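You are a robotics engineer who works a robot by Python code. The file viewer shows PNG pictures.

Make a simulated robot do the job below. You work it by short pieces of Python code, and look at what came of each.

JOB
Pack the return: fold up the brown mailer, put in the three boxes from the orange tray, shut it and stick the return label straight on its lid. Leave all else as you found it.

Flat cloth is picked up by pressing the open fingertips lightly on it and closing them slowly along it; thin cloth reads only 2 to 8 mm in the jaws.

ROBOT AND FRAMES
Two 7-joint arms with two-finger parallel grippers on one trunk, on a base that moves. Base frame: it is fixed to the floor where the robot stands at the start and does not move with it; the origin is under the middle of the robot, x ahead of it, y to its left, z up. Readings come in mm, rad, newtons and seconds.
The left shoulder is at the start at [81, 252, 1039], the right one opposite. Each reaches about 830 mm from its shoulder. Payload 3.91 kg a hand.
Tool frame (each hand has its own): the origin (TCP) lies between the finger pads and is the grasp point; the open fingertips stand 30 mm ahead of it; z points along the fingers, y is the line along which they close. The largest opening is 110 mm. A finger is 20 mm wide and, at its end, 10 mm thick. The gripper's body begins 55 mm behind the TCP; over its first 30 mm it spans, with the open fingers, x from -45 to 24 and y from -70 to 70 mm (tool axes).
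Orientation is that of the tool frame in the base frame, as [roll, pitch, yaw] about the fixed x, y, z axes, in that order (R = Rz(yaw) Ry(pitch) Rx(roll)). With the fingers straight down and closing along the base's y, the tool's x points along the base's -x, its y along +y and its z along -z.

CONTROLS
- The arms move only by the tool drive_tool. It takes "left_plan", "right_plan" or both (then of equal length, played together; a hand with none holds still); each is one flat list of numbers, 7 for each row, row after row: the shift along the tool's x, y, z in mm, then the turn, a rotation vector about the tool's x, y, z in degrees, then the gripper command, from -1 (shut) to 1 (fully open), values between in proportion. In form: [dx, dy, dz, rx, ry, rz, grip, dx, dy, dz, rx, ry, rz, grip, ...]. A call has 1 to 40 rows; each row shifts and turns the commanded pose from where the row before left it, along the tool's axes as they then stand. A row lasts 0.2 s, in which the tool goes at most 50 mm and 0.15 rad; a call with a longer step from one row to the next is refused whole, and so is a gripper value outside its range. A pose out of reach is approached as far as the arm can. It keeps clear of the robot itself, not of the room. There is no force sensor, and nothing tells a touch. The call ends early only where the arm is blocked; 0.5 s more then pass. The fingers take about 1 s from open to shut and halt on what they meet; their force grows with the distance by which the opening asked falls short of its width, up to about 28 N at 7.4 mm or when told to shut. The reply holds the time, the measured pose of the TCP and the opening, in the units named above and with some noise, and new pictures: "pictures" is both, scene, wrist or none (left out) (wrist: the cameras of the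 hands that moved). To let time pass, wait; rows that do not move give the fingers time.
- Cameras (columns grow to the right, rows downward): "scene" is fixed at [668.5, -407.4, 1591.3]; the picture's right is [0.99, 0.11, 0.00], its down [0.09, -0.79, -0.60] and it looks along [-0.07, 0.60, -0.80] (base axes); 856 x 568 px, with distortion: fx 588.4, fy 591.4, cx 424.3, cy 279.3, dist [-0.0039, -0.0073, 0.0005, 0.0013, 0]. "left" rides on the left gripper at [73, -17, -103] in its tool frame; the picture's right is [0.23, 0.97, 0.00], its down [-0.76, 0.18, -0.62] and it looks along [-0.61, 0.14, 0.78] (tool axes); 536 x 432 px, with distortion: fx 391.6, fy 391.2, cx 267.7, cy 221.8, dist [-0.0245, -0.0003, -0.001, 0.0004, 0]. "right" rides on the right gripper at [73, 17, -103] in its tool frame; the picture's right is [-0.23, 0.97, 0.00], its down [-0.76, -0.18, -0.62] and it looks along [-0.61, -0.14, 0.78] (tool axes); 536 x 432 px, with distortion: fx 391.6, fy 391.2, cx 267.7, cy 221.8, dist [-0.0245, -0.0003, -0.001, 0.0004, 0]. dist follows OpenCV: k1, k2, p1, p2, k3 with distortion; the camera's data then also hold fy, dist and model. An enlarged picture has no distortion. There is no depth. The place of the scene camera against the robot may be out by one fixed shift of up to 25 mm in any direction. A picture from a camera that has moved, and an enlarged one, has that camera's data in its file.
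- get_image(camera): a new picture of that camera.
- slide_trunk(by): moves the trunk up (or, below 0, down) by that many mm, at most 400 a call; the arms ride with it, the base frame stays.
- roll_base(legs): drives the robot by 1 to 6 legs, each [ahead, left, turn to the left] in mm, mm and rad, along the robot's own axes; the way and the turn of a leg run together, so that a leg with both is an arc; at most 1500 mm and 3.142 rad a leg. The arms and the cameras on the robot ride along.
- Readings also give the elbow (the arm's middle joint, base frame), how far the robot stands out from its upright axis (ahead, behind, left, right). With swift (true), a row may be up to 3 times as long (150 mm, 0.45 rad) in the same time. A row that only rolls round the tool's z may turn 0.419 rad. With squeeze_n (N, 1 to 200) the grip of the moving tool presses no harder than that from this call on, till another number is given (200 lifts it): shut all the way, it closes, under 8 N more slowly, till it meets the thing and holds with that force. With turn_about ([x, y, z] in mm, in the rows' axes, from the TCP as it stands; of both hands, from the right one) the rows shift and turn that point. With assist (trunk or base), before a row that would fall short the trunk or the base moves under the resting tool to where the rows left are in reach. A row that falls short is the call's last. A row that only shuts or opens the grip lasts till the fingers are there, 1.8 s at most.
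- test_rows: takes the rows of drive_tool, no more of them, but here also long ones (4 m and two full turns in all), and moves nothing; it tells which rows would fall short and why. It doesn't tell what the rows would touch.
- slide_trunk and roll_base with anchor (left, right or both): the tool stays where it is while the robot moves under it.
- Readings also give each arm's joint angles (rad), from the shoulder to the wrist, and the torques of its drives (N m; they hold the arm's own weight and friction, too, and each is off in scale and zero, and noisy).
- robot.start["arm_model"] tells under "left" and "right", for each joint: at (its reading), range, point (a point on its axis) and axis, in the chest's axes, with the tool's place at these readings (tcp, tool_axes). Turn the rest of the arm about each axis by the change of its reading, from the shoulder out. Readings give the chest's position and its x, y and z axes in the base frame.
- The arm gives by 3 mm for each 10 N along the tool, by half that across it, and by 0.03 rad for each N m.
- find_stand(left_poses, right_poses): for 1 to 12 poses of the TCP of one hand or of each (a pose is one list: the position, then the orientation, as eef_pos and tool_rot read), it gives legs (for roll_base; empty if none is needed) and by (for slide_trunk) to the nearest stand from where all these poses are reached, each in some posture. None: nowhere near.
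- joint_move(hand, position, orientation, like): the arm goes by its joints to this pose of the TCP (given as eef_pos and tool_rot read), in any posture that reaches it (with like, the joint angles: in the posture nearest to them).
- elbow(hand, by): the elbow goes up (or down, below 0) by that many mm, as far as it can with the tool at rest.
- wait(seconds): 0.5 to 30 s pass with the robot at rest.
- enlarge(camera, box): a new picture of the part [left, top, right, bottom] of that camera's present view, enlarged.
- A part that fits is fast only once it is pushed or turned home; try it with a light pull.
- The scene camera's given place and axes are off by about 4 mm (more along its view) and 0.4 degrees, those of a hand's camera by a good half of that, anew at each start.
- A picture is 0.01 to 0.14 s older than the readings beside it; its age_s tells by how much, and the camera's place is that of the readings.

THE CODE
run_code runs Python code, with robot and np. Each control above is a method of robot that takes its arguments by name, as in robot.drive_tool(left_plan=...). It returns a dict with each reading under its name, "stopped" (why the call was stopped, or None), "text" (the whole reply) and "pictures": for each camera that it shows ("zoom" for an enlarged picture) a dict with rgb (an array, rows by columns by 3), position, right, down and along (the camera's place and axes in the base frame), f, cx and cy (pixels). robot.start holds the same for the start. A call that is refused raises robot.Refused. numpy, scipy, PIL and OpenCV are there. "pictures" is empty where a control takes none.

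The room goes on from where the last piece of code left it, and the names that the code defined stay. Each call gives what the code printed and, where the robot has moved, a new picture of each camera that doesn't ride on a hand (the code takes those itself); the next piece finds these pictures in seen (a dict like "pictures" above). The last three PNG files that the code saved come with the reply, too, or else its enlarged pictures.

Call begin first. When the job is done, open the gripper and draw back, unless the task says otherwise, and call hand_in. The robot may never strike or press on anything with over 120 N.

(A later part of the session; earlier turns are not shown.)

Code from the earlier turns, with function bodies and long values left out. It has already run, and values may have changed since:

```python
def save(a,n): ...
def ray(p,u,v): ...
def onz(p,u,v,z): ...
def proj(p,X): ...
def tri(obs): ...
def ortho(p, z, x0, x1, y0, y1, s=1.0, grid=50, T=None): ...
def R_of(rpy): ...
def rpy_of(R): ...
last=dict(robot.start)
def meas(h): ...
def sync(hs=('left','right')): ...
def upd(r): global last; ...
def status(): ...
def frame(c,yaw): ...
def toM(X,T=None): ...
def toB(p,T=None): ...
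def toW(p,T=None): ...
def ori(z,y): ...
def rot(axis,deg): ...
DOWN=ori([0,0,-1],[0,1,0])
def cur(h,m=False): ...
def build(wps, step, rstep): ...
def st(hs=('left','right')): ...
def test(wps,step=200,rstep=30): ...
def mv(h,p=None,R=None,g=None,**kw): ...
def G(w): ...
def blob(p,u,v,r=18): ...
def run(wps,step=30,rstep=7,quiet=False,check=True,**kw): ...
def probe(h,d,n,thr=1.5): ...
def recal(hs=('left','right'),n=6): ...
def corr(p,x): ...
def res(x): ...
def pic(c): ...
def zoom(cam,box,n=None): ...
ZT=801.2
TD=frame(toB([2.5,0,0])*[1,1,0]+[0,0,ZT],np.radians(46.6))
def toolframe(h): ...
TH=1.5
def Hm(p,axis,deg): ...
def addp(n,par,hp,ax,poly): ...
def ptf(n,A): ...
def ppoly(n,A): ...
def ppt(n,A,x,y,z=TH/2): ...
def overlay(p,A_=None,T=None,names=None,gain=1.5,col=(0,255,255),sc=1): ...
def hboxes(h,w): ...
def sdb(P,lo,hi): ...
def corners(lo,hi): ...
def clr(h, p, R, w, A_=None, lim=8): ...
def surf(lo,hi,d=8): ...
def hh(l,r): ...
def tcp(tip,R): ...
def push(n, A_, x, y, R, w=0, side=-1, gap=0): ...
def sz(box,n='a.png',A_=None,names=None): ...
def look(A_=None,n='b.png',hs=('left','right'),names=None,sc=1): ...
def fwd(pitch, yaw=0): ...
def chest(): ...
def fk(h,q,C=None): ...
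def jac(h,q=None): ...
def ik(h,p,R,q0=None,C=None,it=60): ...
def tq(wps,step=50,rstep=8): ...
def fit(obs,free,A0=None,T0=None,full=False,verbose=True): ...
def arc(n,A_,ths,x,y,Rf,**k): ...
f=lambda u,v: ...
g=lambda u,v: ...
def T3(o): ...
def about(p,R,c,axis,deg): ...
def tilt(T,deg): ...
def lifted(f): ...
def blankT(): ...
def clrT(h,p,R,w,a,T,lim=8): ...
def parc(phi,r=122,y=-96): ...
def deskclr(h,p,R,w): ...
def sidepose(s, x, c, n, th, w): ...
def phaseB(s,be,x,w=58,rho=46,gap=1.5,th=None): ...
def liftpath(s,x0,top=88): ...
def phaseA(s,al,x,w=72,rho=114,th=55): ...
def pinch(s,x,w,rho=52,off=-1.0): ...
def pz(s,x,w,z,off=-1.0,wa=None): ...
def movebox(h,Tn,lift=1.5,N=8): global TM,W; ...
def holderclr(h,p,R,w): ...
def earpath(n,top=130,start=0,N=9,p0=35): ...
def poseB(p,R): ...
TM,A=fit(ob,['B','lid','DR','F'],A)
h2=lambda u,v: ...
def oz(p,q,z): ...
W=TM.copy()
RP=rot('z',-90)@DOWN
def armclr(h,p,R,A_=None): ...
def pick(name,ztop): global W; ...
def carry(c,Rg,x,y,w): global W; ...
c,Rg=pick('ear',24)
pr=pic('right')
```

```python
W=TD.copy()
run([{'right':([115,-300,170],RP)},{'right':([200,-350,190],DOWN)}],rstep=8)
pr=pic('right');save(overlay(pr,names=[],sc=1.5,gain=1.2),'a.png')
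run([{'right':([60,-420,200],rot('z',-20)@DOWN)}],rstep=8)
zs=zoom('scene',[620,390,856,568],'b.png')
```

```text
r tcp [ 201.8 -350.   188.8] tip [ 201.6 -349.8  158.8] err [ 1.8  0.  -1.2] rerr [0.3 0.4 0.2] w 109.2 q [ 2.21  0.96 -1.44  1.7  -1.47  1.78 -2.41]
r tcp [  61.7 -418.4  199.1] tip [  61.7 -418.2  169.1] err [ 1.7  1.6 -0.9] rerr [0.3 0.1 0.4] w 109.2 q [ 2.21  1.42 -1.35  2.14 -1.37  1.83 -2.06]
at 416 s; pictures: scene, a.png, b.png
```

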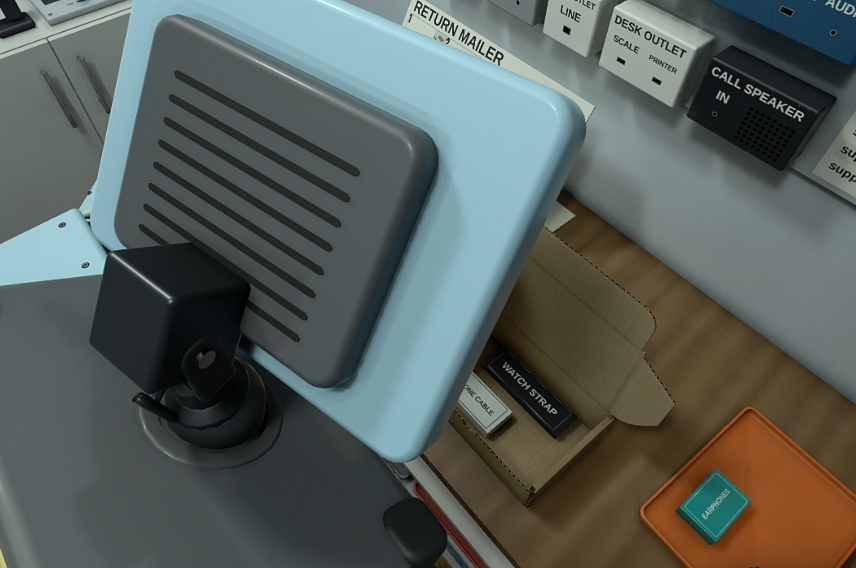

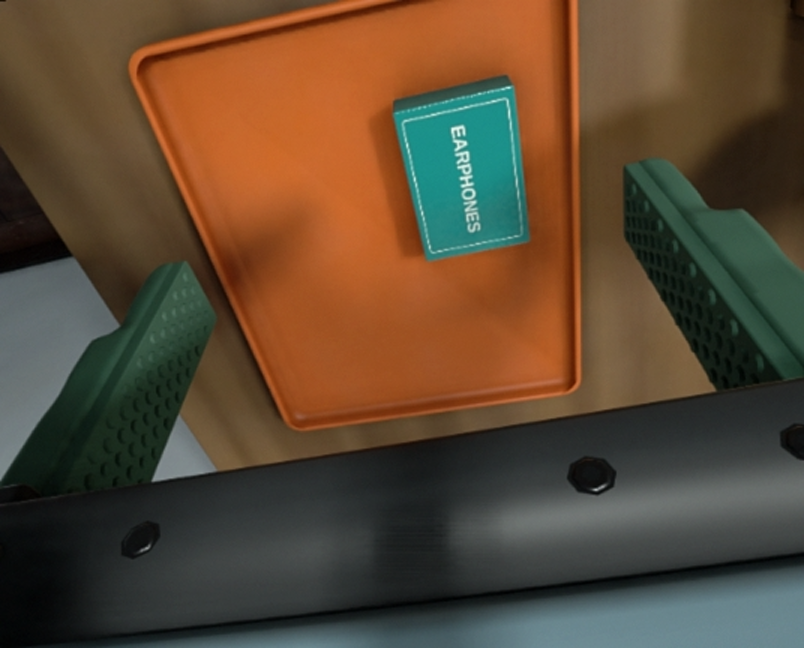

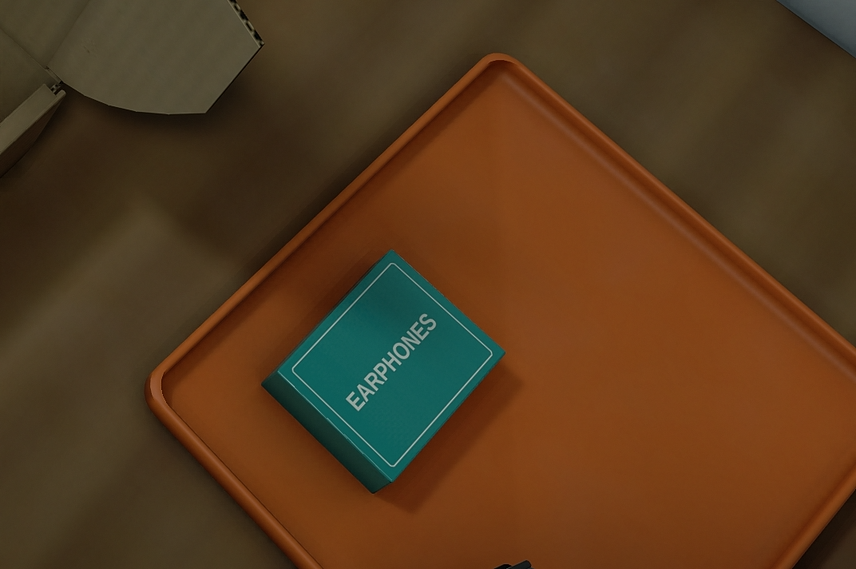

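```python
Q=np.array([oz(zs,q,24) for q in((391,250),(505,353),(391,481),(277,372))]);print(Q)
Q2=np.array([oz(pr,f(*q),24) for q in((528,241),(428,260),(395,113),(513,86))]);print(Q2)
c=(Q.mean(0)+Q2.mean(0))/2*[1,1,0];d=Q[0]+Q[1]-Q[2]-Q[3];an=np.degrees(np.arctan2(d[1],d[0]));print(c,an)
Rg=rot('z',an)@DOWN
run([{'right':(tcp(c+[0,0,60],Rg),Rg,G(68))}]);run([{'right':(tcp(c+[0,0,9],Rg),Rg),'step':12}])
pr=pic('right');save(pr['rgb'],'a.png')
mv('right',g=-1,squeeze_n=24)
run([{'right':(tcp(c+[0,0,22],Rg),Rg),'step':6}]);upd(robot.wait(seconds=1.5));print(last['right_width'])
pr=pic('right');save(pr['rgb'],'b.png')
```

```text
[[ 285.4 -299.7   24. ]
 [ 284.6 -353.4   24. ]
 [ 206.9 -352.2   24. ]
 [ 207.1 -299.1   24. ]]
[[ 287.3 -303.    24. ]
 [ 286.6 -355.2   24. ]
 [ 208.9 -354.4   24. ]
 [ 209.3 -301.8   24. ]]
[ 247.013 -327.35     0.   ] -0.6610758115853911
r tcp [ 248.9 -326.3   90.7] tip [ 248.7 -326.2   60.7] err [1.9 1.1 0.7] rerr [0.1 0.4 0.2] w 68.5 q [ 2.08  0.84 -1.54  1.55 -1.59  1.58 -2.44]
r tcp [ 247.6 -326.4   36.5] tip [ 247.4 -326.4    6.5] err [ 0.6  0.9 -2.5] rerr [0.  0.4 0.2] w 68.5 q [ 1.99  0.83 -1.56  1.53 -1.64  1.5  -2.44]
r tcp [ 247.6 -326.3   36.6] tip [ 247.4 -326.3    6.6] err [ 0.6  1.1 -2.4] rerr [0.  0.4 0.2] w 54.0 q [ 1.99  0.83 -1.56  1.53 -1.64  1.5  -2.44]
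r tcp [ 246.8 -325.8   50.2] tip [ 246.6 -325.8   20.2] err [-0.2  1.6 -1.8] rerr [0.  0.4 0.2] w 54.0 q [ 2.01  0.83 -1.55  1.54 -1.63  1.52 -2.44]
54.0
at 423 s; pictures: scene, a.png, b.png
```

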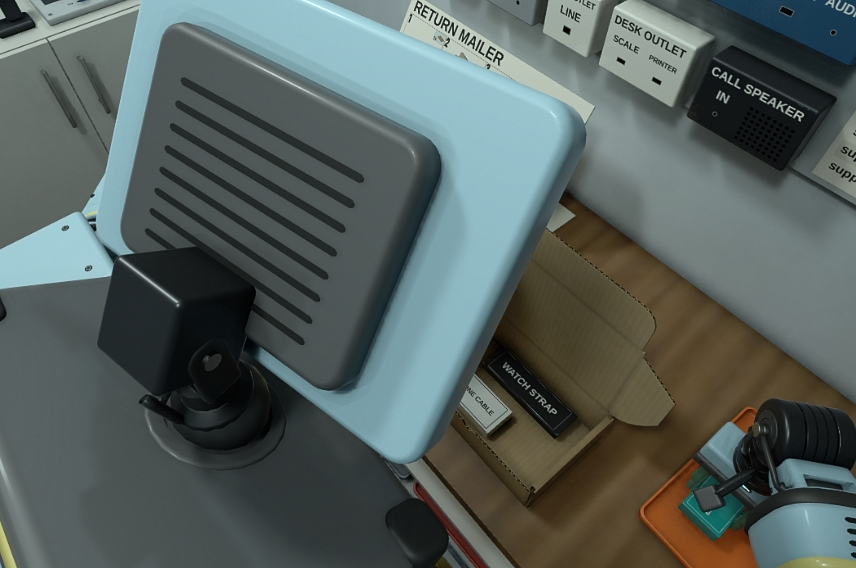

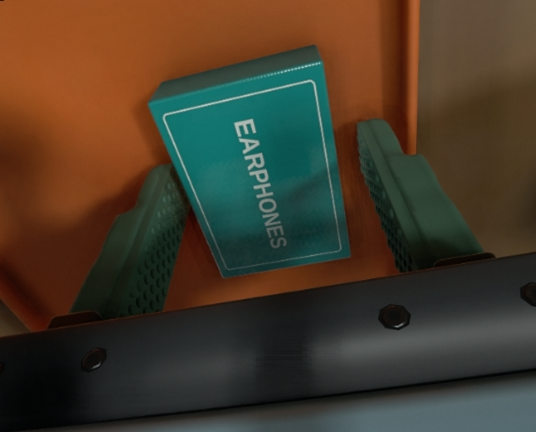

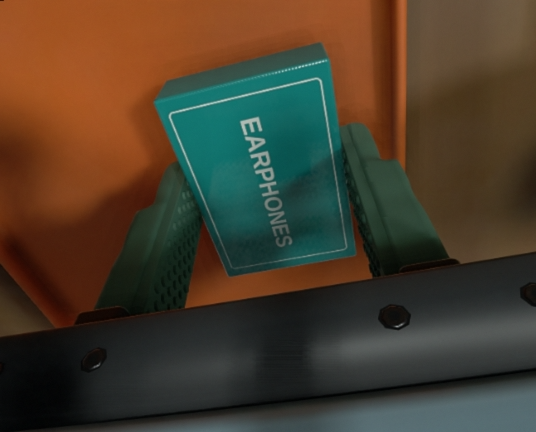

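```python
Q=np.array([oz(pr,q,37.5) for q in((155,103),(328,58),(228,277),(356,254))]);off=Q.mean(0)-cur('right',True)[0];print(Q,off)
def ck():
    assert last['right_width']>50,'lost'
run([{'right':(tcp(c+[0,0,50],Rg),Rg),'step':8},{'right':(tcp([215,-330,100],Rg),Rg)}],step=12);ck()
run([{'right':(tcp([115,-310,100],DOWN),rot('z',-90)@DOWN)}],step=15,rstep=5);ck()
W=TM.copy();x,y=-20.5,-55.5+off[0]
run([{'right':(tcp([x,y,100],RP),RP)}],step=18);ck()
pr=pic('right');save(overlay(pr,A,sc=1.5),'a.png')
run([{'right':(tcp([x,y,30],RP),RP),'step':15},{'right':(tcp([x,y,5],RP),RP),'step':6}]);ck()
mv('right',g=G(62))
run([{'right':(tcp([x,y,45],RP),RP),'step':10},{'right':(tcp([x,y,105],RP),RP)}])
mv('right',tcp([-15,30,130],RP),RP,1)
pr=pic('right');save(overlay(pr,A,sc=2),'b.png')
```

```text
[[ 208.8 -352.2   37.5]
 [ 208.3 -299.5   37.5]
 [ 286.  -353.1   37.5]
 [ 285.7 -299.5   37.5]] [  0.32   -0.373 -12.6  ]
r tcp [ 216.  -328.2  129.5] tip [ 215.8 -328.1   99.5] err [ 1.   1.8 -0.5] rerr [0.  0.4 0.2] w 54.0 q [ 2.12  0.91 -1.48  1.69 -1.55  1.67 -2.37]
r tcp [ 116.4 -310.2  130.2] tip [ 116.1 -310.1  100.2] err [ 1.4 -0.2  0.2] rerr [0.2 0.6 0.2] w 54.0 q [ 2.11  1.09 -1.47  2.1  -1.5   1.66 -0.57]
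r tcp [-20.3 -53.5 131.6] tip [-20.5 -53.5 101.6] err [0.2 1.7 1.6] rerr [0.1 0.3 0.1] w 54.0 q [ 2.18  0.52 -1.51  2.   -1.47  1.63 -0.1 ]
r tcp [-20.3 -54.5  35.9] tip [-20.5 -54.4   5.9] err [0.2 0.7 0.9] rerr [0.2 0.3 0.2] w 54.0 q [ 2.02  0.52 -1.64  2.   -1.69  1.5  -0.11]
r tcp [-20.5 -55.2  35.7] tip [-20.6 -55.1   5.7] err [ 0.  -0.   0.7] rerr [0.2 0.3 0.2] w 62.3 q [ 2.01  0.52 -1.64  2.   -1.69  1.49 -0.11]
r tcp [-22.4 -54.8 136.3] tip [-22.5 -54.6 106.3] err [-1.9  0.4  1.3] rerr [0.3 0.3 0.4] w 62.3 q [ 2.18  0.52 -1.51  2.01 -1.47  1.62 -0.1 ]
r tcp [-15.4  31.2 160.1] tip [-15.6  31.3 130.1] err [-0.4  1.2  0.1] rerr [0.2 0.4 0.2] w 110.0 q [ 2.22  0.26 -1.48  1.8  -1.44  1.66 -0.04]
at 438 s; pictures: scene, a.png, b.png
```

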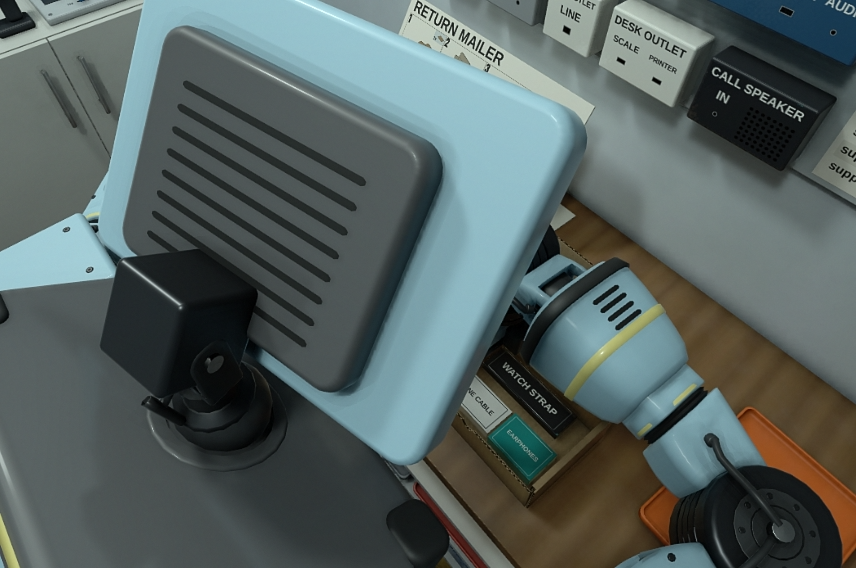

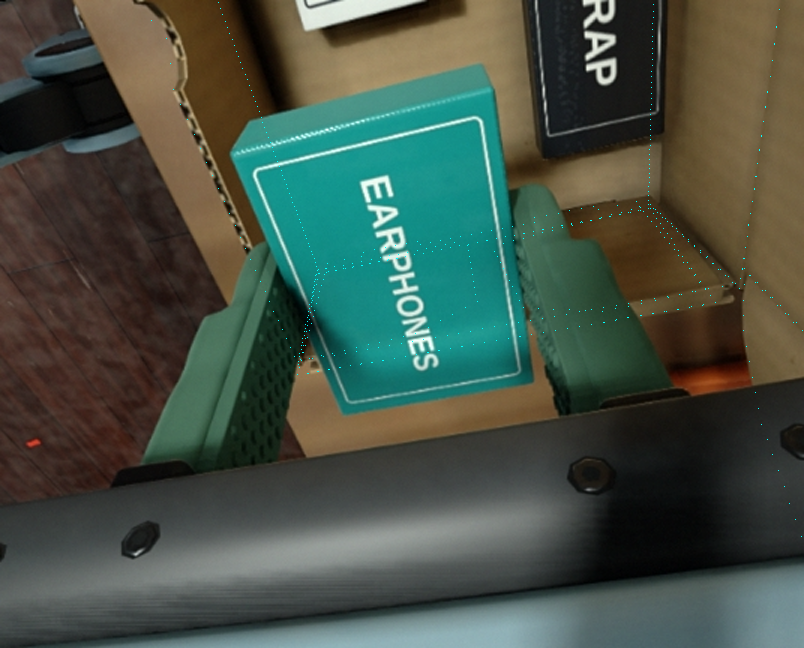

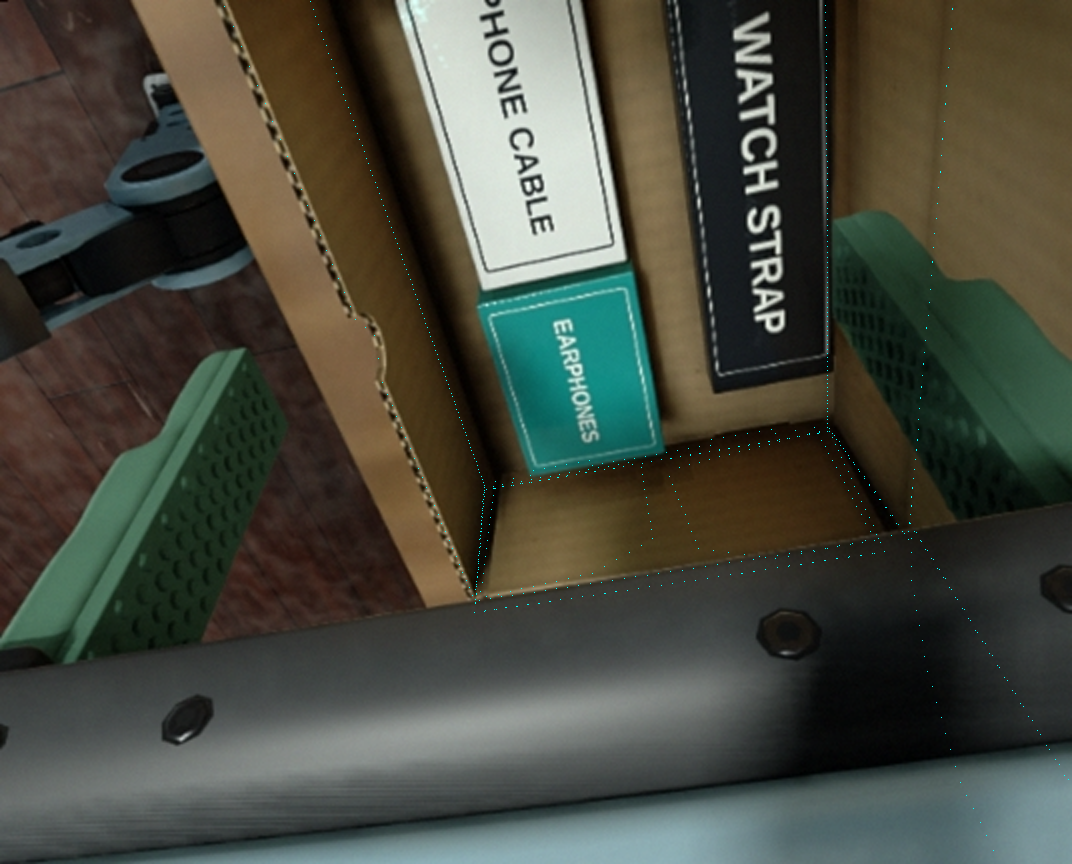

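```python
run([{'right':([-60,-120,150],RP)},{'right':([-60,-290,150],rot('z',-135)@DOWN,G(30))}],squeeze_n=200)
r=upd(robot.slide_trunk(by=90));print(r['stopped'])
r=upd(robot.roll_base(legs=[[-60,0,0]]));print(r['stopped'],r['robot x, y, heading']);sync();recal(n=4);st()
zs=zoom('scene',[390,205,690,515]);save(overlay(zs,A,sc=1.5),'a.png')
```

```text
r tcp [ -58.8 -291.1  151. ] tip [ -59.  -290.8  121. ] err [ 1.2 -1.1  1. ] rerr [0.5 0.4 0.1] w 29.6 q [ 2.14  1.26 -1.43  2.23 -1.44  1.7   0.17]
None
None [361.6, -364.7, 0.8]
left recal [ 0.7 -1.5  1.2] [ 0.08 -0.04  0.09] sd [0.7 0.9 0.5]
right recal [-0.9 -0.2 -0.6] [0. 0. 0.] sd [0.4 0.8 0.4]
l tcp [-55.3 261.7 291.4] tip [-55.4 261.6 261.4] err [ 0.3  0.6 -0.2] rerr [-0.   0.   0.1] w 30.0 q [ 1.9   0.82 -1.16  1.94 -1.48  1.92 -2.  ]
r tcp [-119.1 -288.4  238.8] tip [-119.3 -288.4  208.8] err [-0.2  0.5 -0.7] rerr [0. 0. 0.] w 29.6 q [ 1.6   1.16 -0.97  2.15 -1.54  1.87  0.15]
at 447 s; pictures: scene, a.png
```

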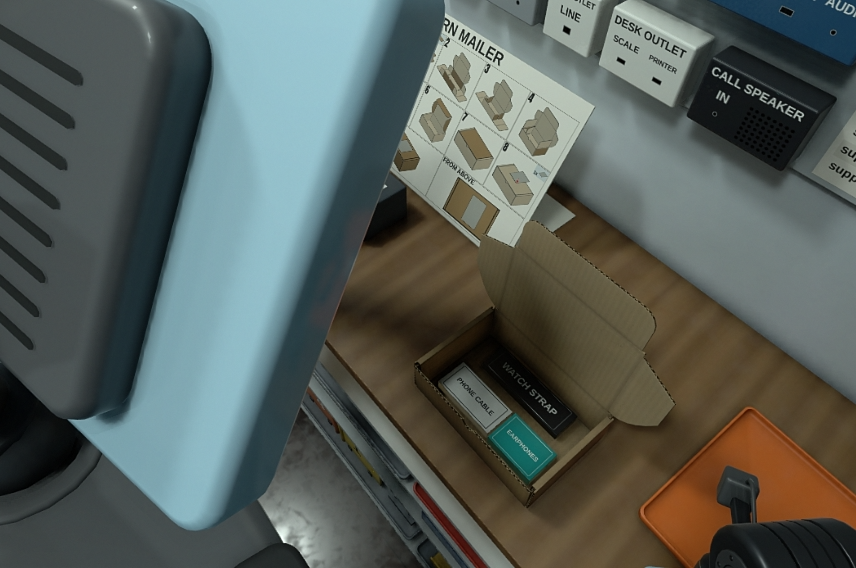

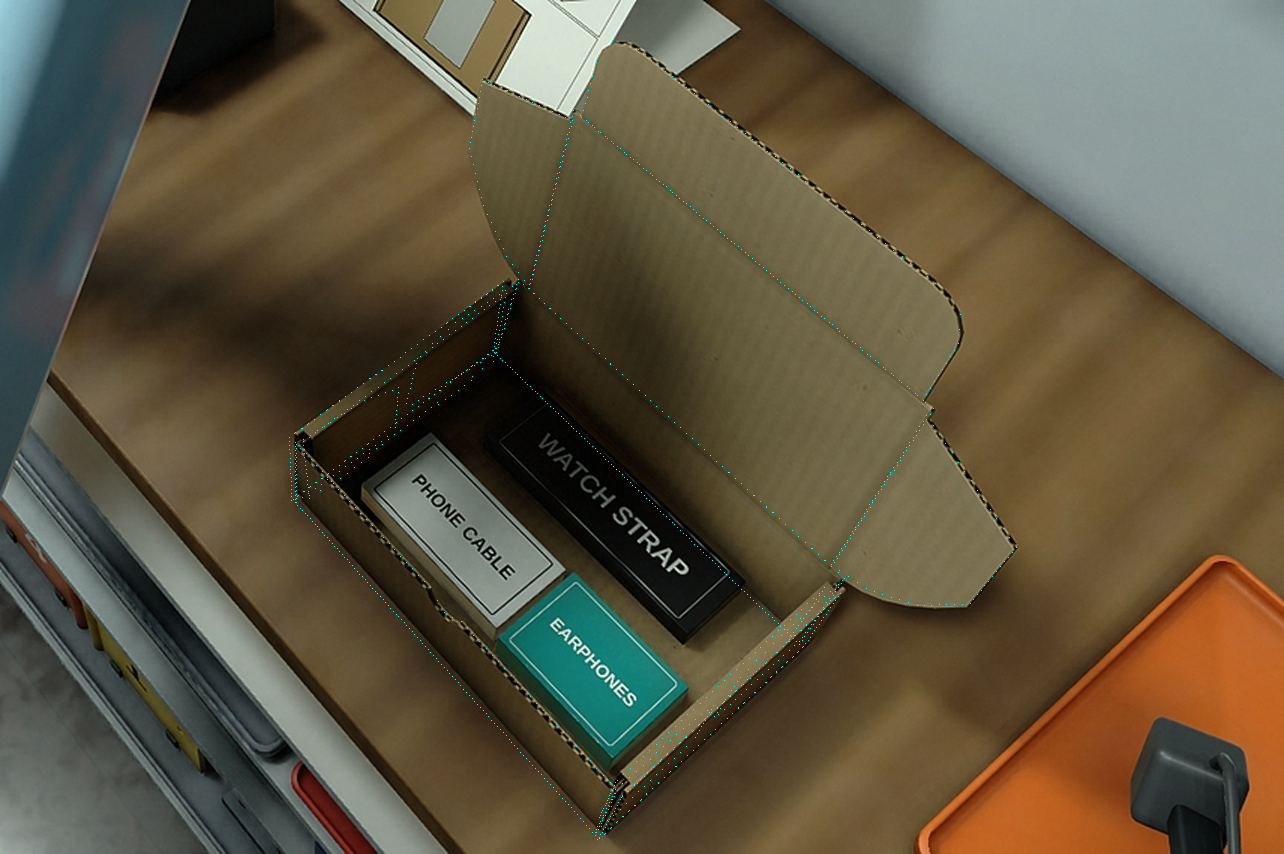

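```python
def flappose(s,ang,A_=None,gap=17,xf=226):
    n='DL' if s>0 else 'DR';a=dict(A if A_ is None else A_,**{n:ang});T=ptf(n,a)
    z=T[:3,:3]@[0,-s,0];x=T[:3,0];R=np.stack([x,np.cross(z,x),z],1)
    return tcp(toB([xf,s*(104+gap),TH/2],T),R),R
def stoppose(s):  # fingertip against the outside of the side wall s, near the front
    R=fwd(40,-s*90);return tcp([-50,s*(117.5+7+1),32],R),R
sl=stoppose(1)
for t in (5,45,90,110,128):
    p,R=flappose(-1,t);print(t,p.round(0),clr('right',p,R,2,dict(A,DR=t),12),hh(sl+(0,),(p,R,2)))
print(clr('left',*sl,0))
p,R=flappose(-1,A['DR'])
app=[{'right':([0,-300,200],fwd(50,70))},{'right':(p-75*R[:,2],R,G(26))}]
print(tq(app+[{'right':(p,R)}]+[{'right':flappose(-1,t)} for t in range(15,130,16)]))
print(tq([{'left':([-50,250,200],rot('z',90)@DOWN)},{'left':(sl[0]+[0,40,40],sl[1],-1)},{'left':sl}]))
```

```text
5 [  84. -151.  152.] {'DR': ('fin+', 1.0)} (284.1, 'tip-', 'tip-')
45 [  55. -137.  154.] {'DR': ('fin-', 1.0)} (271.3, 'tip-', 'tip-')
90 [  41. -104.  155.] {'DR': ('fin+', 1.0)} (192.1, 'tip-', 'body')
110 [ 44. -88. 155.] {'DR': ('fin-', 1.0)} (132.1, 'tip+', 'wrist')
128 [ 51. -75. 154.] {'lid': ('tip-', 6.3), 'DR': ('fin+', 1.0)} (63.1, 'body', 'wrist')
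{'eFL': ('tip+', 7.5), 'SL': ('tip+', 3.5)}
every row is in reach
every row is in reach
at 447 s; pictures: scene
```

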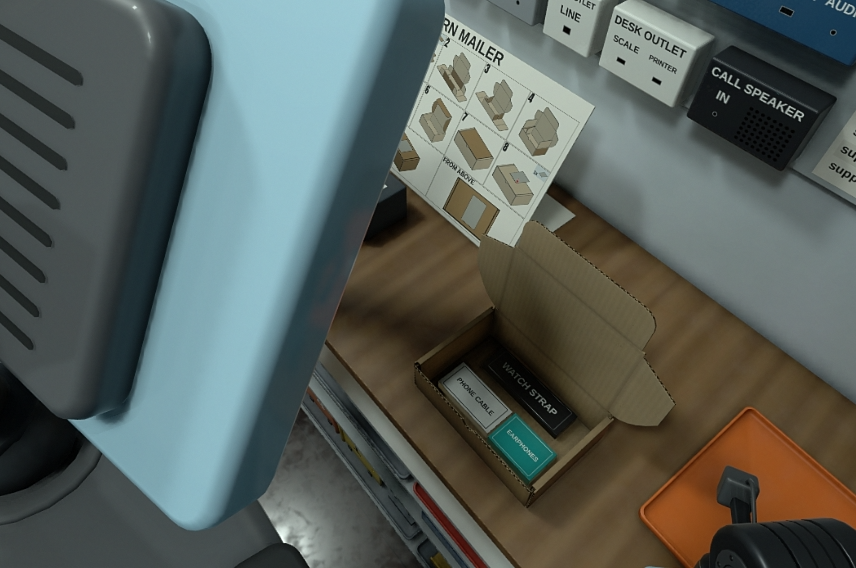

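```python
run([{'left':([-50,250,200],rot('z',90)@DOWN)},{'left':(sl[0]+[0,40,40],sl[1],-1)},{'left':(sl[0]+[0,6,0],sl[1])}],rstep=8)
run(app,rstep=8);run([{'right':(p-12*R[:,2],R),'step':15}])
pr=pic('right');pl_=pic('left');save(overlay(pr,A,sc=2),'a.png');save(overlay(pl_,A,sc=2),'b.png')
```

```text
l tcp [-49.2 153.3  52.7] tip [-49.1 130.3  33.4] err [ 0.8 -1.2  1.4] rerr [ 0.  -0.2  0. ] w 0.0 q [ 1.27  0.85 -1.28  1.77 -1.34  0.81 -1.  ]
r tcp [  77.  -226.1  153.6] tip [  80.  -196.2  153.6] err [ 1.4 -0.7  0.8] rerr [ 0.3 -0.1  0.1] w 25.4 q [ 1.19  0.62 -0.64  0.9  -0.71  1.47 -1.6 ]
r tcp [  83.2 -162.7  153.1] tip [  86.1 -132.9  153. ] err [ 1.4 -0.   0.7] rerr [0.1 0.  0.1] w 25.4 q [ 1.17  0.55 -0.66  1.01 -0.75  1.33 -1.56]
at 456 s; pictures: scene, a.png, b.png
```

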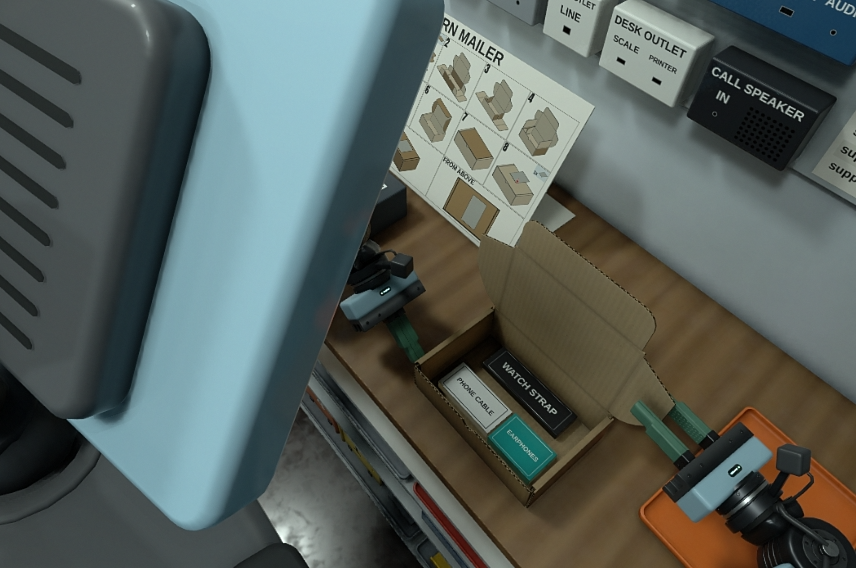

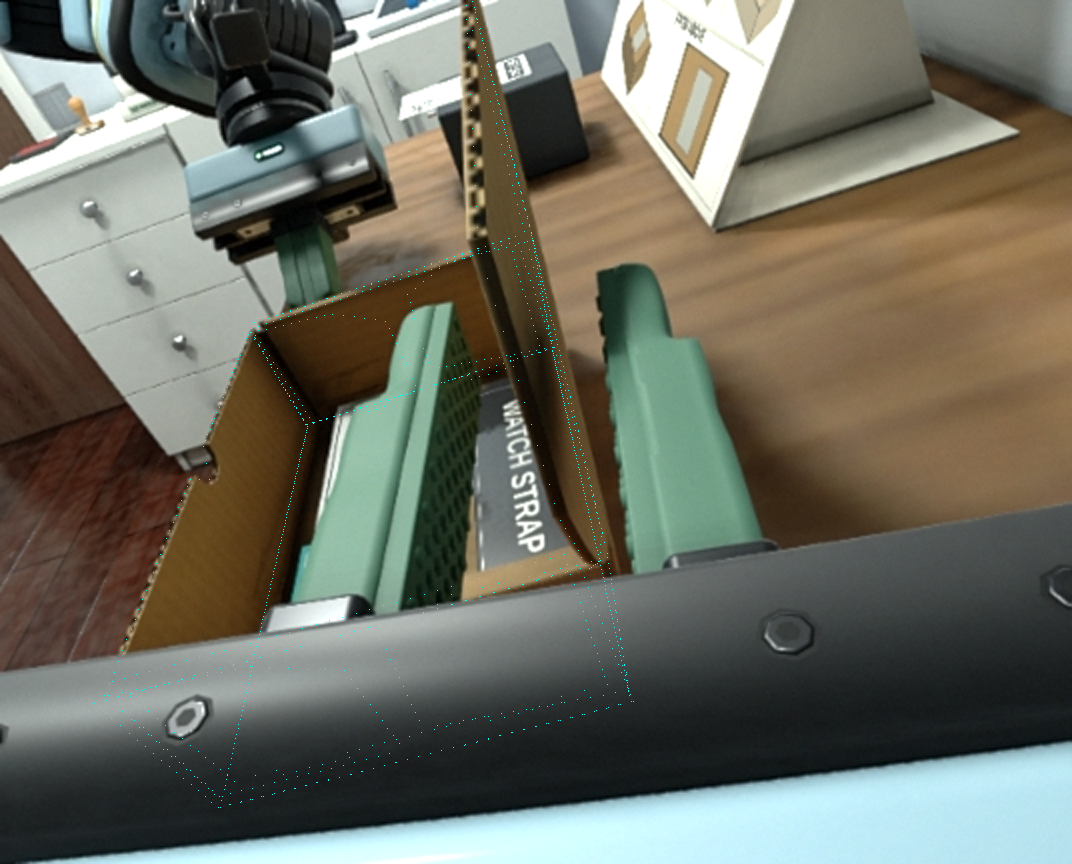

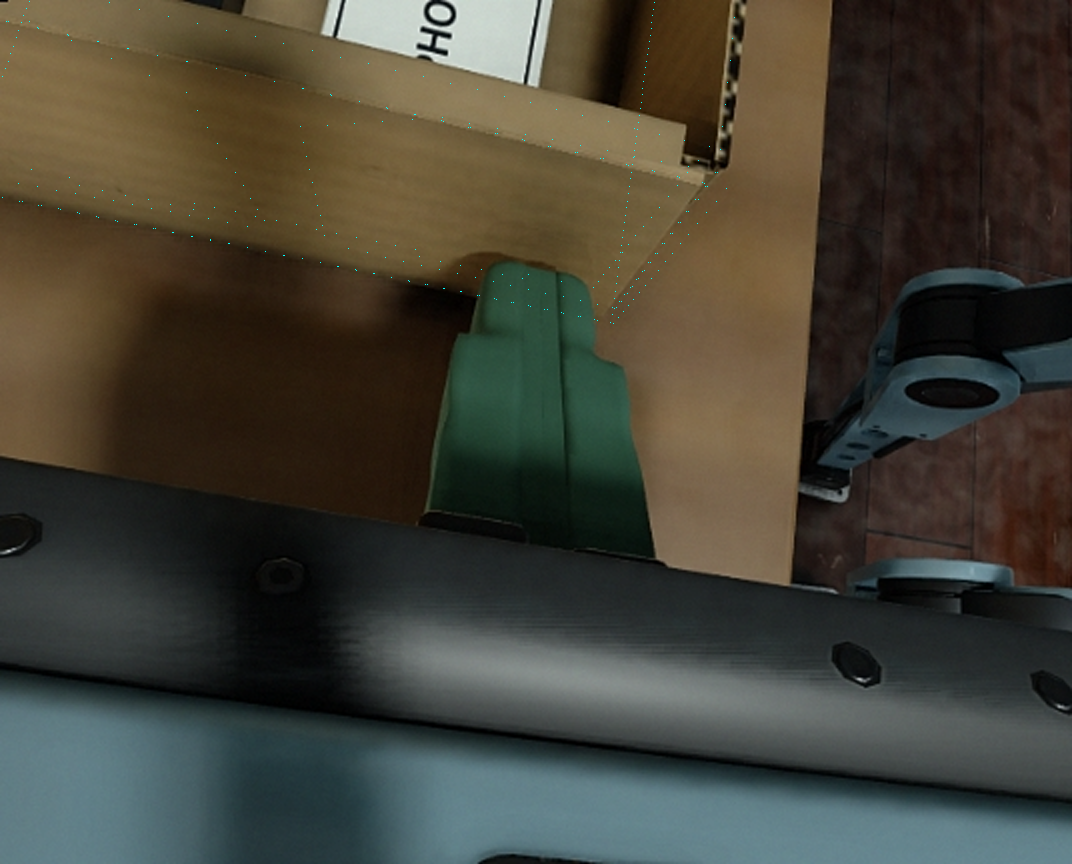

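```python
ob=[(pr,'DR',257,-162.7,*h2(478,240)),(pr,'F',-140.6,11,*h2(208,447)),(pr,'F',-140.6,-11,*h2(192,478)),(pr,'F',-140.6,112.7,*h2(255,330)),(pr,'base',-73.2,106.5,*h2(316,423)),(pr,'B',142,-104.7,*h2(600,564)),(pl_,'F',-140.6,112.7,*h2(718,166)),(pl_,'base',-74,115.5,*h2(611,305)),
(zs,'DR',257,-162.7,*f(1016,548)),(zs,'DL',257,162.7,*f(485,80)),(zs,'lid',284.5,-104.7,*f(934,409)),(zs,'F',-140.6,112.7,*f(299,444)),(zs,'F',-140.6,-11,*f(449,619))]
TM,A=fit(ob,['B','lid','DR','F','DL'],A);W=TM.copy()
run([{'left':(sl[0]+[0,-2,0],sl[1]),'step':5}])
p,R=flappose(-1,A['DR']);run([{'right':(p,R),'step':6}]);mv('right',g=-1,squeeze_n=10)
run([{'right':flappose(-1,t)} for t in np.linspace(A['DR'],66,10)[1:]],rstep=8)
zs=zoom('scene',[390,205,690,515]);save(overlay(zs,dict(A,DR=66)),'a.png')
pr=pic('right');save(overlay(pr,dict(A,DR=66),sc=1.5),'b.png')
```

```text
dx,dy,yaw,dz,roll,pitch [ 5.5 -0.7 -0.1 -0.  -0.   0. ] {'B': 87.3, 'lid': -1.0, 'DR': 5.5, 'F': 86.3, 'DL': -0.7} res [1.3 1.1 0.7 1.7 3.6 8.5 1.7 6.1 0.7 0.8 0.3 1.5 7.4]
l tcp [-50.  148.   52.8] tip [-49.9 125.1  33.5] err [-0.   1.6  1.5] rerr [ 0.  -0.2 -0. ] w 0.0 q [ 1.3   0.83 -1.31  1.76 -1.34  0.79 -0.99]
r tcp [  78.2 -148.2  154.5] tip [  81.  -118.4  154.4] err [0.  2.5 1.7] rerr [ 0.1 -0.2  0.1] w 25.4 q [ 1.17  0.54 -0.67  1.02 -0.76  1.31 -1.55]
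r tcp [  78.3 -148.7  154. ] tip [  81.1 -118.9  153.8] err [0.1 2.  1.2] rerr [ 0.  -0.2 -0. ] w 2.3 q [ 1.17  0.54 -0.67  1.02 -0.76  1.31 -1.55]
r tcp [  39.9 -124.   156.1] tip [  67.3 -111.8  154.4] err [ 0.1 -0.9  0.8] rerr [ 0.2 -0.1 -0.2] w 2.3 q [ 1.19  0.89 -1.32  2.   -0.66 -0.66 -1.4 ]
at 462 s; pictures: scene, a.png, b.png
```

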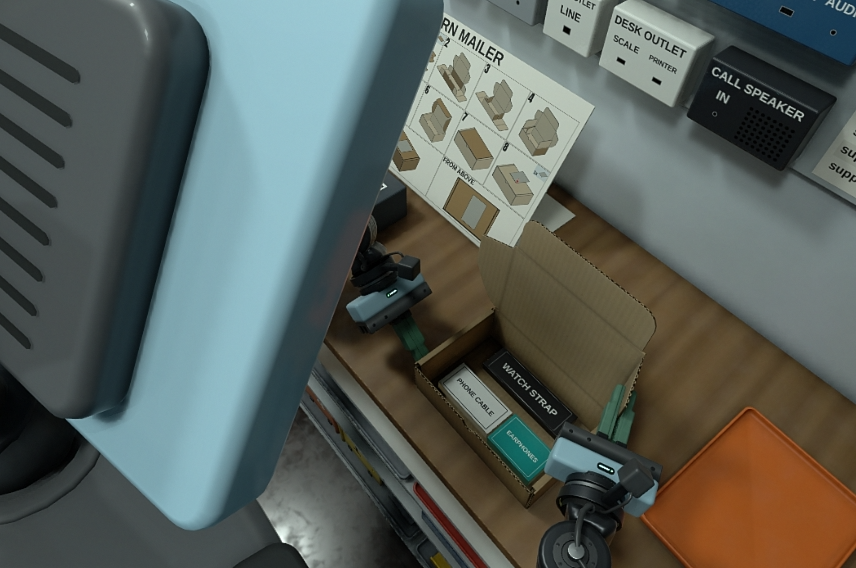

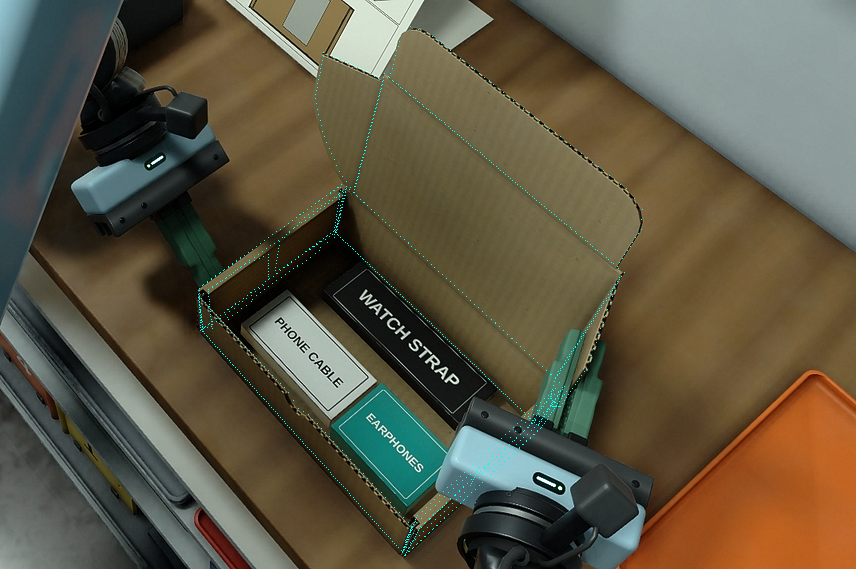

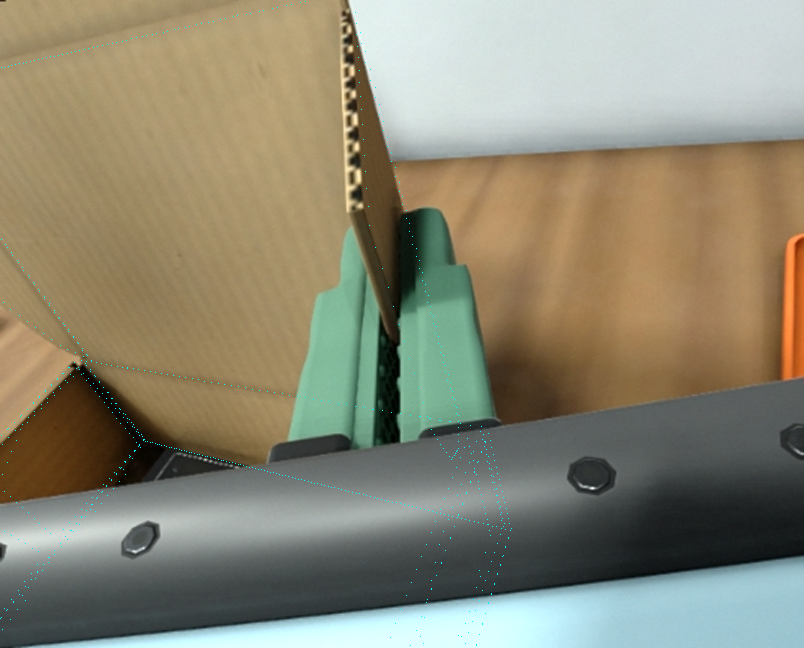

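```python
run([{'right':flappose(-1,t)} for t in np.linspace(66,124,9)[1:]],rstep=8)
pr=pic('right');save(overlay(pr,dict(A,DR=124),sc=1.5),'a.png')
run([{'right':flappose(-1,t)} for t in np.linspace(124,86,6)[1:]],rstep=8)
mv('right',g=G(36))
p,R=cur('right');run([{'right':(p-25*R[:,2],R),'step':12}])
pr=pic('right');save(overlay(pr,dict(A,DR=85),sc=2),'b.png')
```

```text
r tcp [ 44.1 -79.  155.4] tip [ 68.9 -95.8 153.9] err [ 0.3 -1.3  0.4] rerr [-0.1 -0.1  0. ] w 2.3 q [ 1.15  0.21 -1.25  1.66 -0.77 -1.84 -1.74]
r tcp [  36.7 -106.   155.5] tip [  66.6 -104.   153.5] err [ 0.9  1.3 -0. ] rerr [ 0.1  0.2 -0.2] w 2.3 q [ 1.13  0.69 -1.29  2.03 -0.59 -1.17 -1.62]
r tcp [  36.7 -105.8  155.5] tip [  66.6 -103.8  153.5] err [ 0.9  1.4 -0. ] rerr [ 0.1  0.2 -0.2] w 35.5 q [ 1.13  0.69 -1.29  2.03 -0.59 -1.17 -1.62]
r tcp [  11.2 -108.3  158.4] tip [  41.1 -106.3  156.3] err [0.2 0.7 1.3] rerr [ 0.   0.2 -0.1] w 35.5 q [ 1.1   0.72 -1.3   2.12 -0.62 -1.22 -1.63]
at 468 s; pictures: scene, a.png, b.png
```

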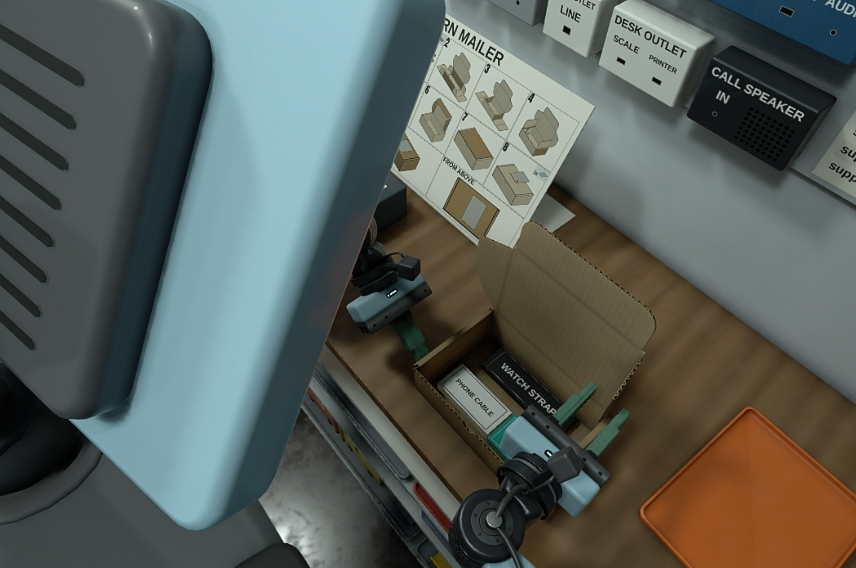

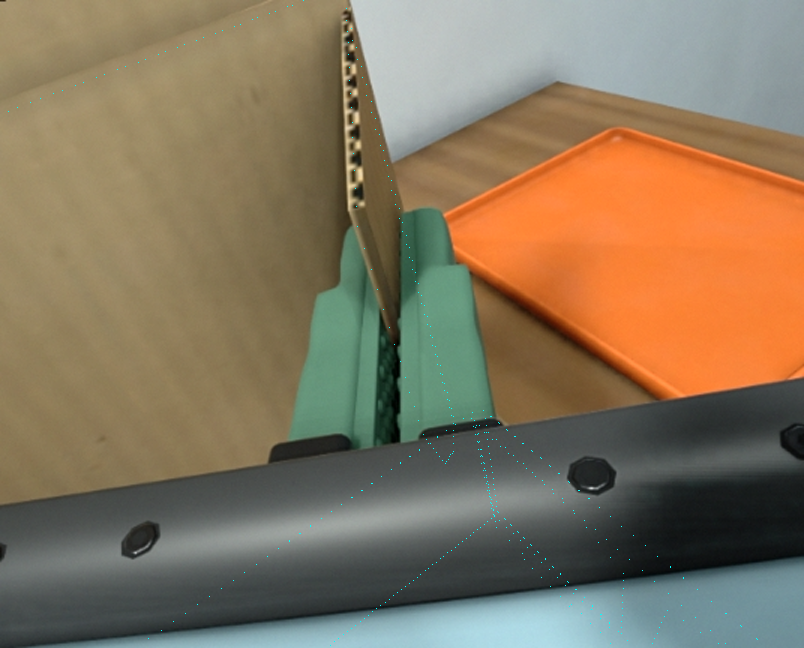

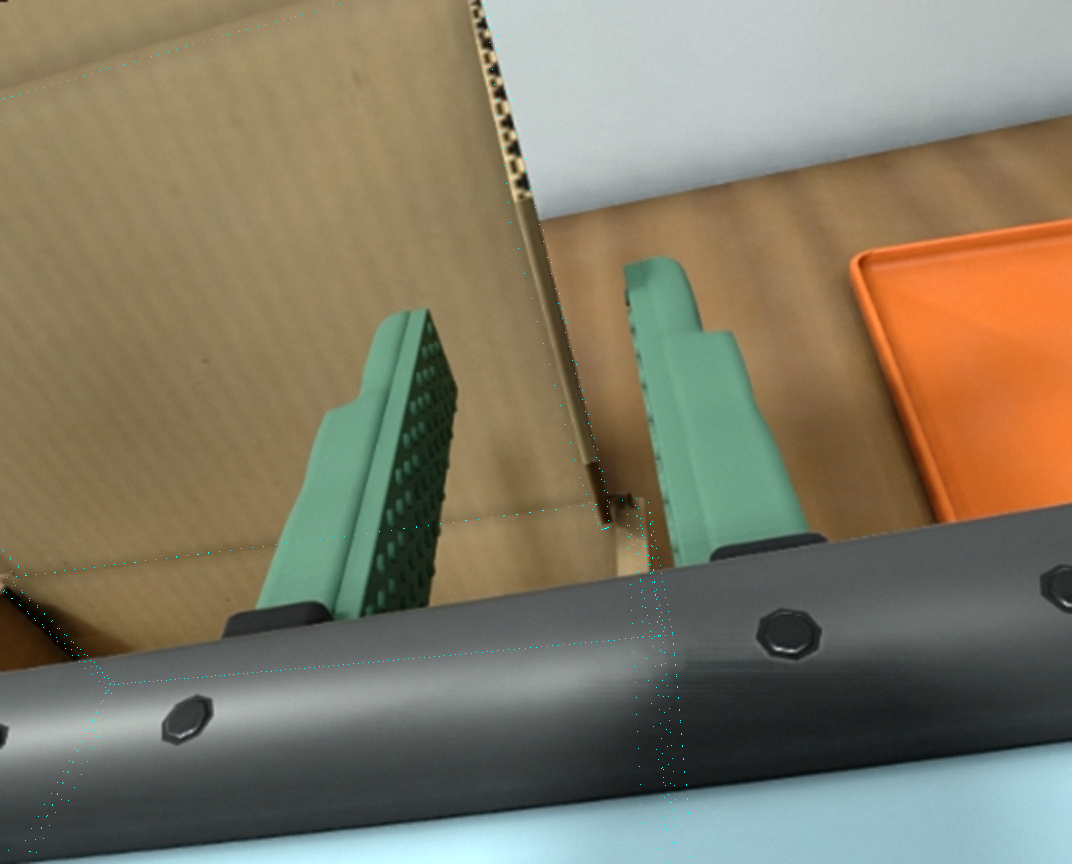

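```python
A['DR']=84
sr=stoppose(-1)
p,R=cur('right')
run([{'right':(p-45*R[:,2],R),'left':(sl[0]+[0,50,40],None)}])
run([{'right':([-40,-200,150],fwd(35,60),-1)},{'right':(sr[0]+[0,-40,40],sr[1])},{'right':(sr[0]+[0,-8,0],sr[1])}],rstep=8)
run([{'right':(sr[0]+[0,0,0],sr[1]),'step':4}])
p,R=flappose(1,0)
app=[{'left':([0,290,190],fwd(35,-80))},{'left':(p-70*R[:,2],R,G(26))}]
def armz(h,p,R):
    q,e,el=ik(h,p,R);P=toW(fk(h,q)[2],TD);wr,el=P[5],P[3];u=(el-wr)/np.linalg.norm(el-wr)
    C=np.array([wr+u*t for t in range(0,310,10)]);rad=np.interp(range(0,310,10),[0,50,75,170,220,300],[50,50,70,70,55,58])
    return e,wr.round(),el.round(),round((sdb(C,[124,330,0],[275,460,76])-rad).min(),1)
for q in (app[1]['left'][:2],(p,R),flappose(1,20)): print(armz('left',*q),holderclr('left',*q,26))
print(tq(app+[{'left':(p,R)}]+[{'left':flappose(1,t)} for t in range(12,125,16)]))
```

```text
l tcp [-50.5 198.3  91.1] tip [-50.4 175.3  71.8] err [-0.5 -0.2 -0.2] rerr [ 0.  -0.3  0.1] w 0.0 q [ 1.32  0.97 -1.23  1.81 -1.23  0.88 -1.06]
r tcp [ -33.5 -113.4  160.8] tip [  -3.6 -111.4  158.7] err [ 0.4 -1.3  0.8] rerr [ 0.   0.2 -0.1] w 35.5 q [ 1.05  0.77 -1.34  2.26 -0.68 -1.3  -1.64]
r tcp [ -51.5 -156.    51.1] tip [ -51.6 -133.    31.8] err [-1.5  0.5 -0.2] rerr [0.1 0.  0.2] w 0.0 q [ 1.9   0.91 -2.13  1.67 -0.5   0.62 -1.67]
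r tcp [ -49.6 -147.6   51.6] tip [ -49.6 -124.6   32.3] err [0.4 0.9 0.3] rerr [0.1 0.  0.1] w 0.0 q [ 1.9   0.89 -2.14  1.68 -0.5   0.6  -1.66]
(0.0, array([219., 354., 153.]), array([-80., 396., 216.]), np.float64(22.9)) (23.4, 'wrist')
(0.0, array([219., 284., 153.]), array([-73., 370., 203.]), np.float64(22.9)) (23.4, 'wrist')
(0.0, array([138., 269., 158.]), array([-131.,  419.,  177.]), np.float64(35.2)) (29.9, 'wrist')
every row is in reach
at 474 s; pictures: scene
```

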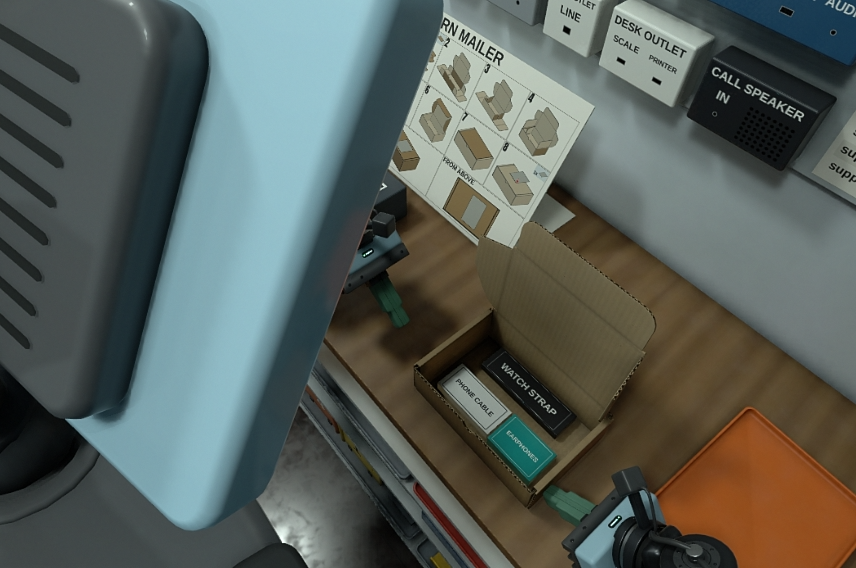

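```python
def armnow(h,q=None):
    P=toW(fk(h,last[h+'_joint angles'] if q is None else q)[2],TD);wr,el=P[5],P[3];u=(el-wr)/np.linalg.norm(el-wr)
    C=np.array([wr+u*t for t in range(0,310,10)]);rad=np.interp(range(0,310,10),[0,50,75,170,220,300],[50,50,70,70,55,58])
    return wr.round(),el.round(),round((sdb(C,[124,330,0],[275,460,76])-rad).min(),1)
print(armnow('left',[1.19,0.62,-0.64,0.9,-0.71,1.47,-1.6]))
p,R=flappose(1,0,xf=240)
run([{'left':([0,290,200],fwd(35,-80))},{'left':(p-60*R[:,2]+[0,0,30],R,G(26))}],rstep=8);print(armnow('left'))
run([{'left':(p-12*R[:,2],R),'step':15}]);print(armnow('left'))
pl_=pic('left');save(overlay(pl_,A,sc=2),'a.png')
```

```text
(array([203., 423., 154.]), array([-102.,  411.,  200.]), np.float64(19.6))
l tcp [ 83.9 209.5 197.8] tip [ 83.7 179.5 197.9] err [ 0.3 -1.5  1.3] rerr [-0.2 -0.3 -0.3] w 26.1 q [ 1.32  0.62 -0.89  1.06 -0.55  1.28 -1.55]
(array([219., 343., 196.]), array([-81., 406., 223.]), np.float64(57.2))
l tcp [ 82.9 162.5 167.4] tip [ 82.8 132.5 167.4] err [-0.6 -0.5  0.9] rerr [-0.  -0.2 -0.2] w 26.1 q [ 1.29  0.53 -0.92  1.04 -0.59  1.22 -1.59]
(array([221., 295., 166.]), array([-73., 379., 206.]), np.float64(31.5))
at 478 s; pictures: scene, a.png
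```

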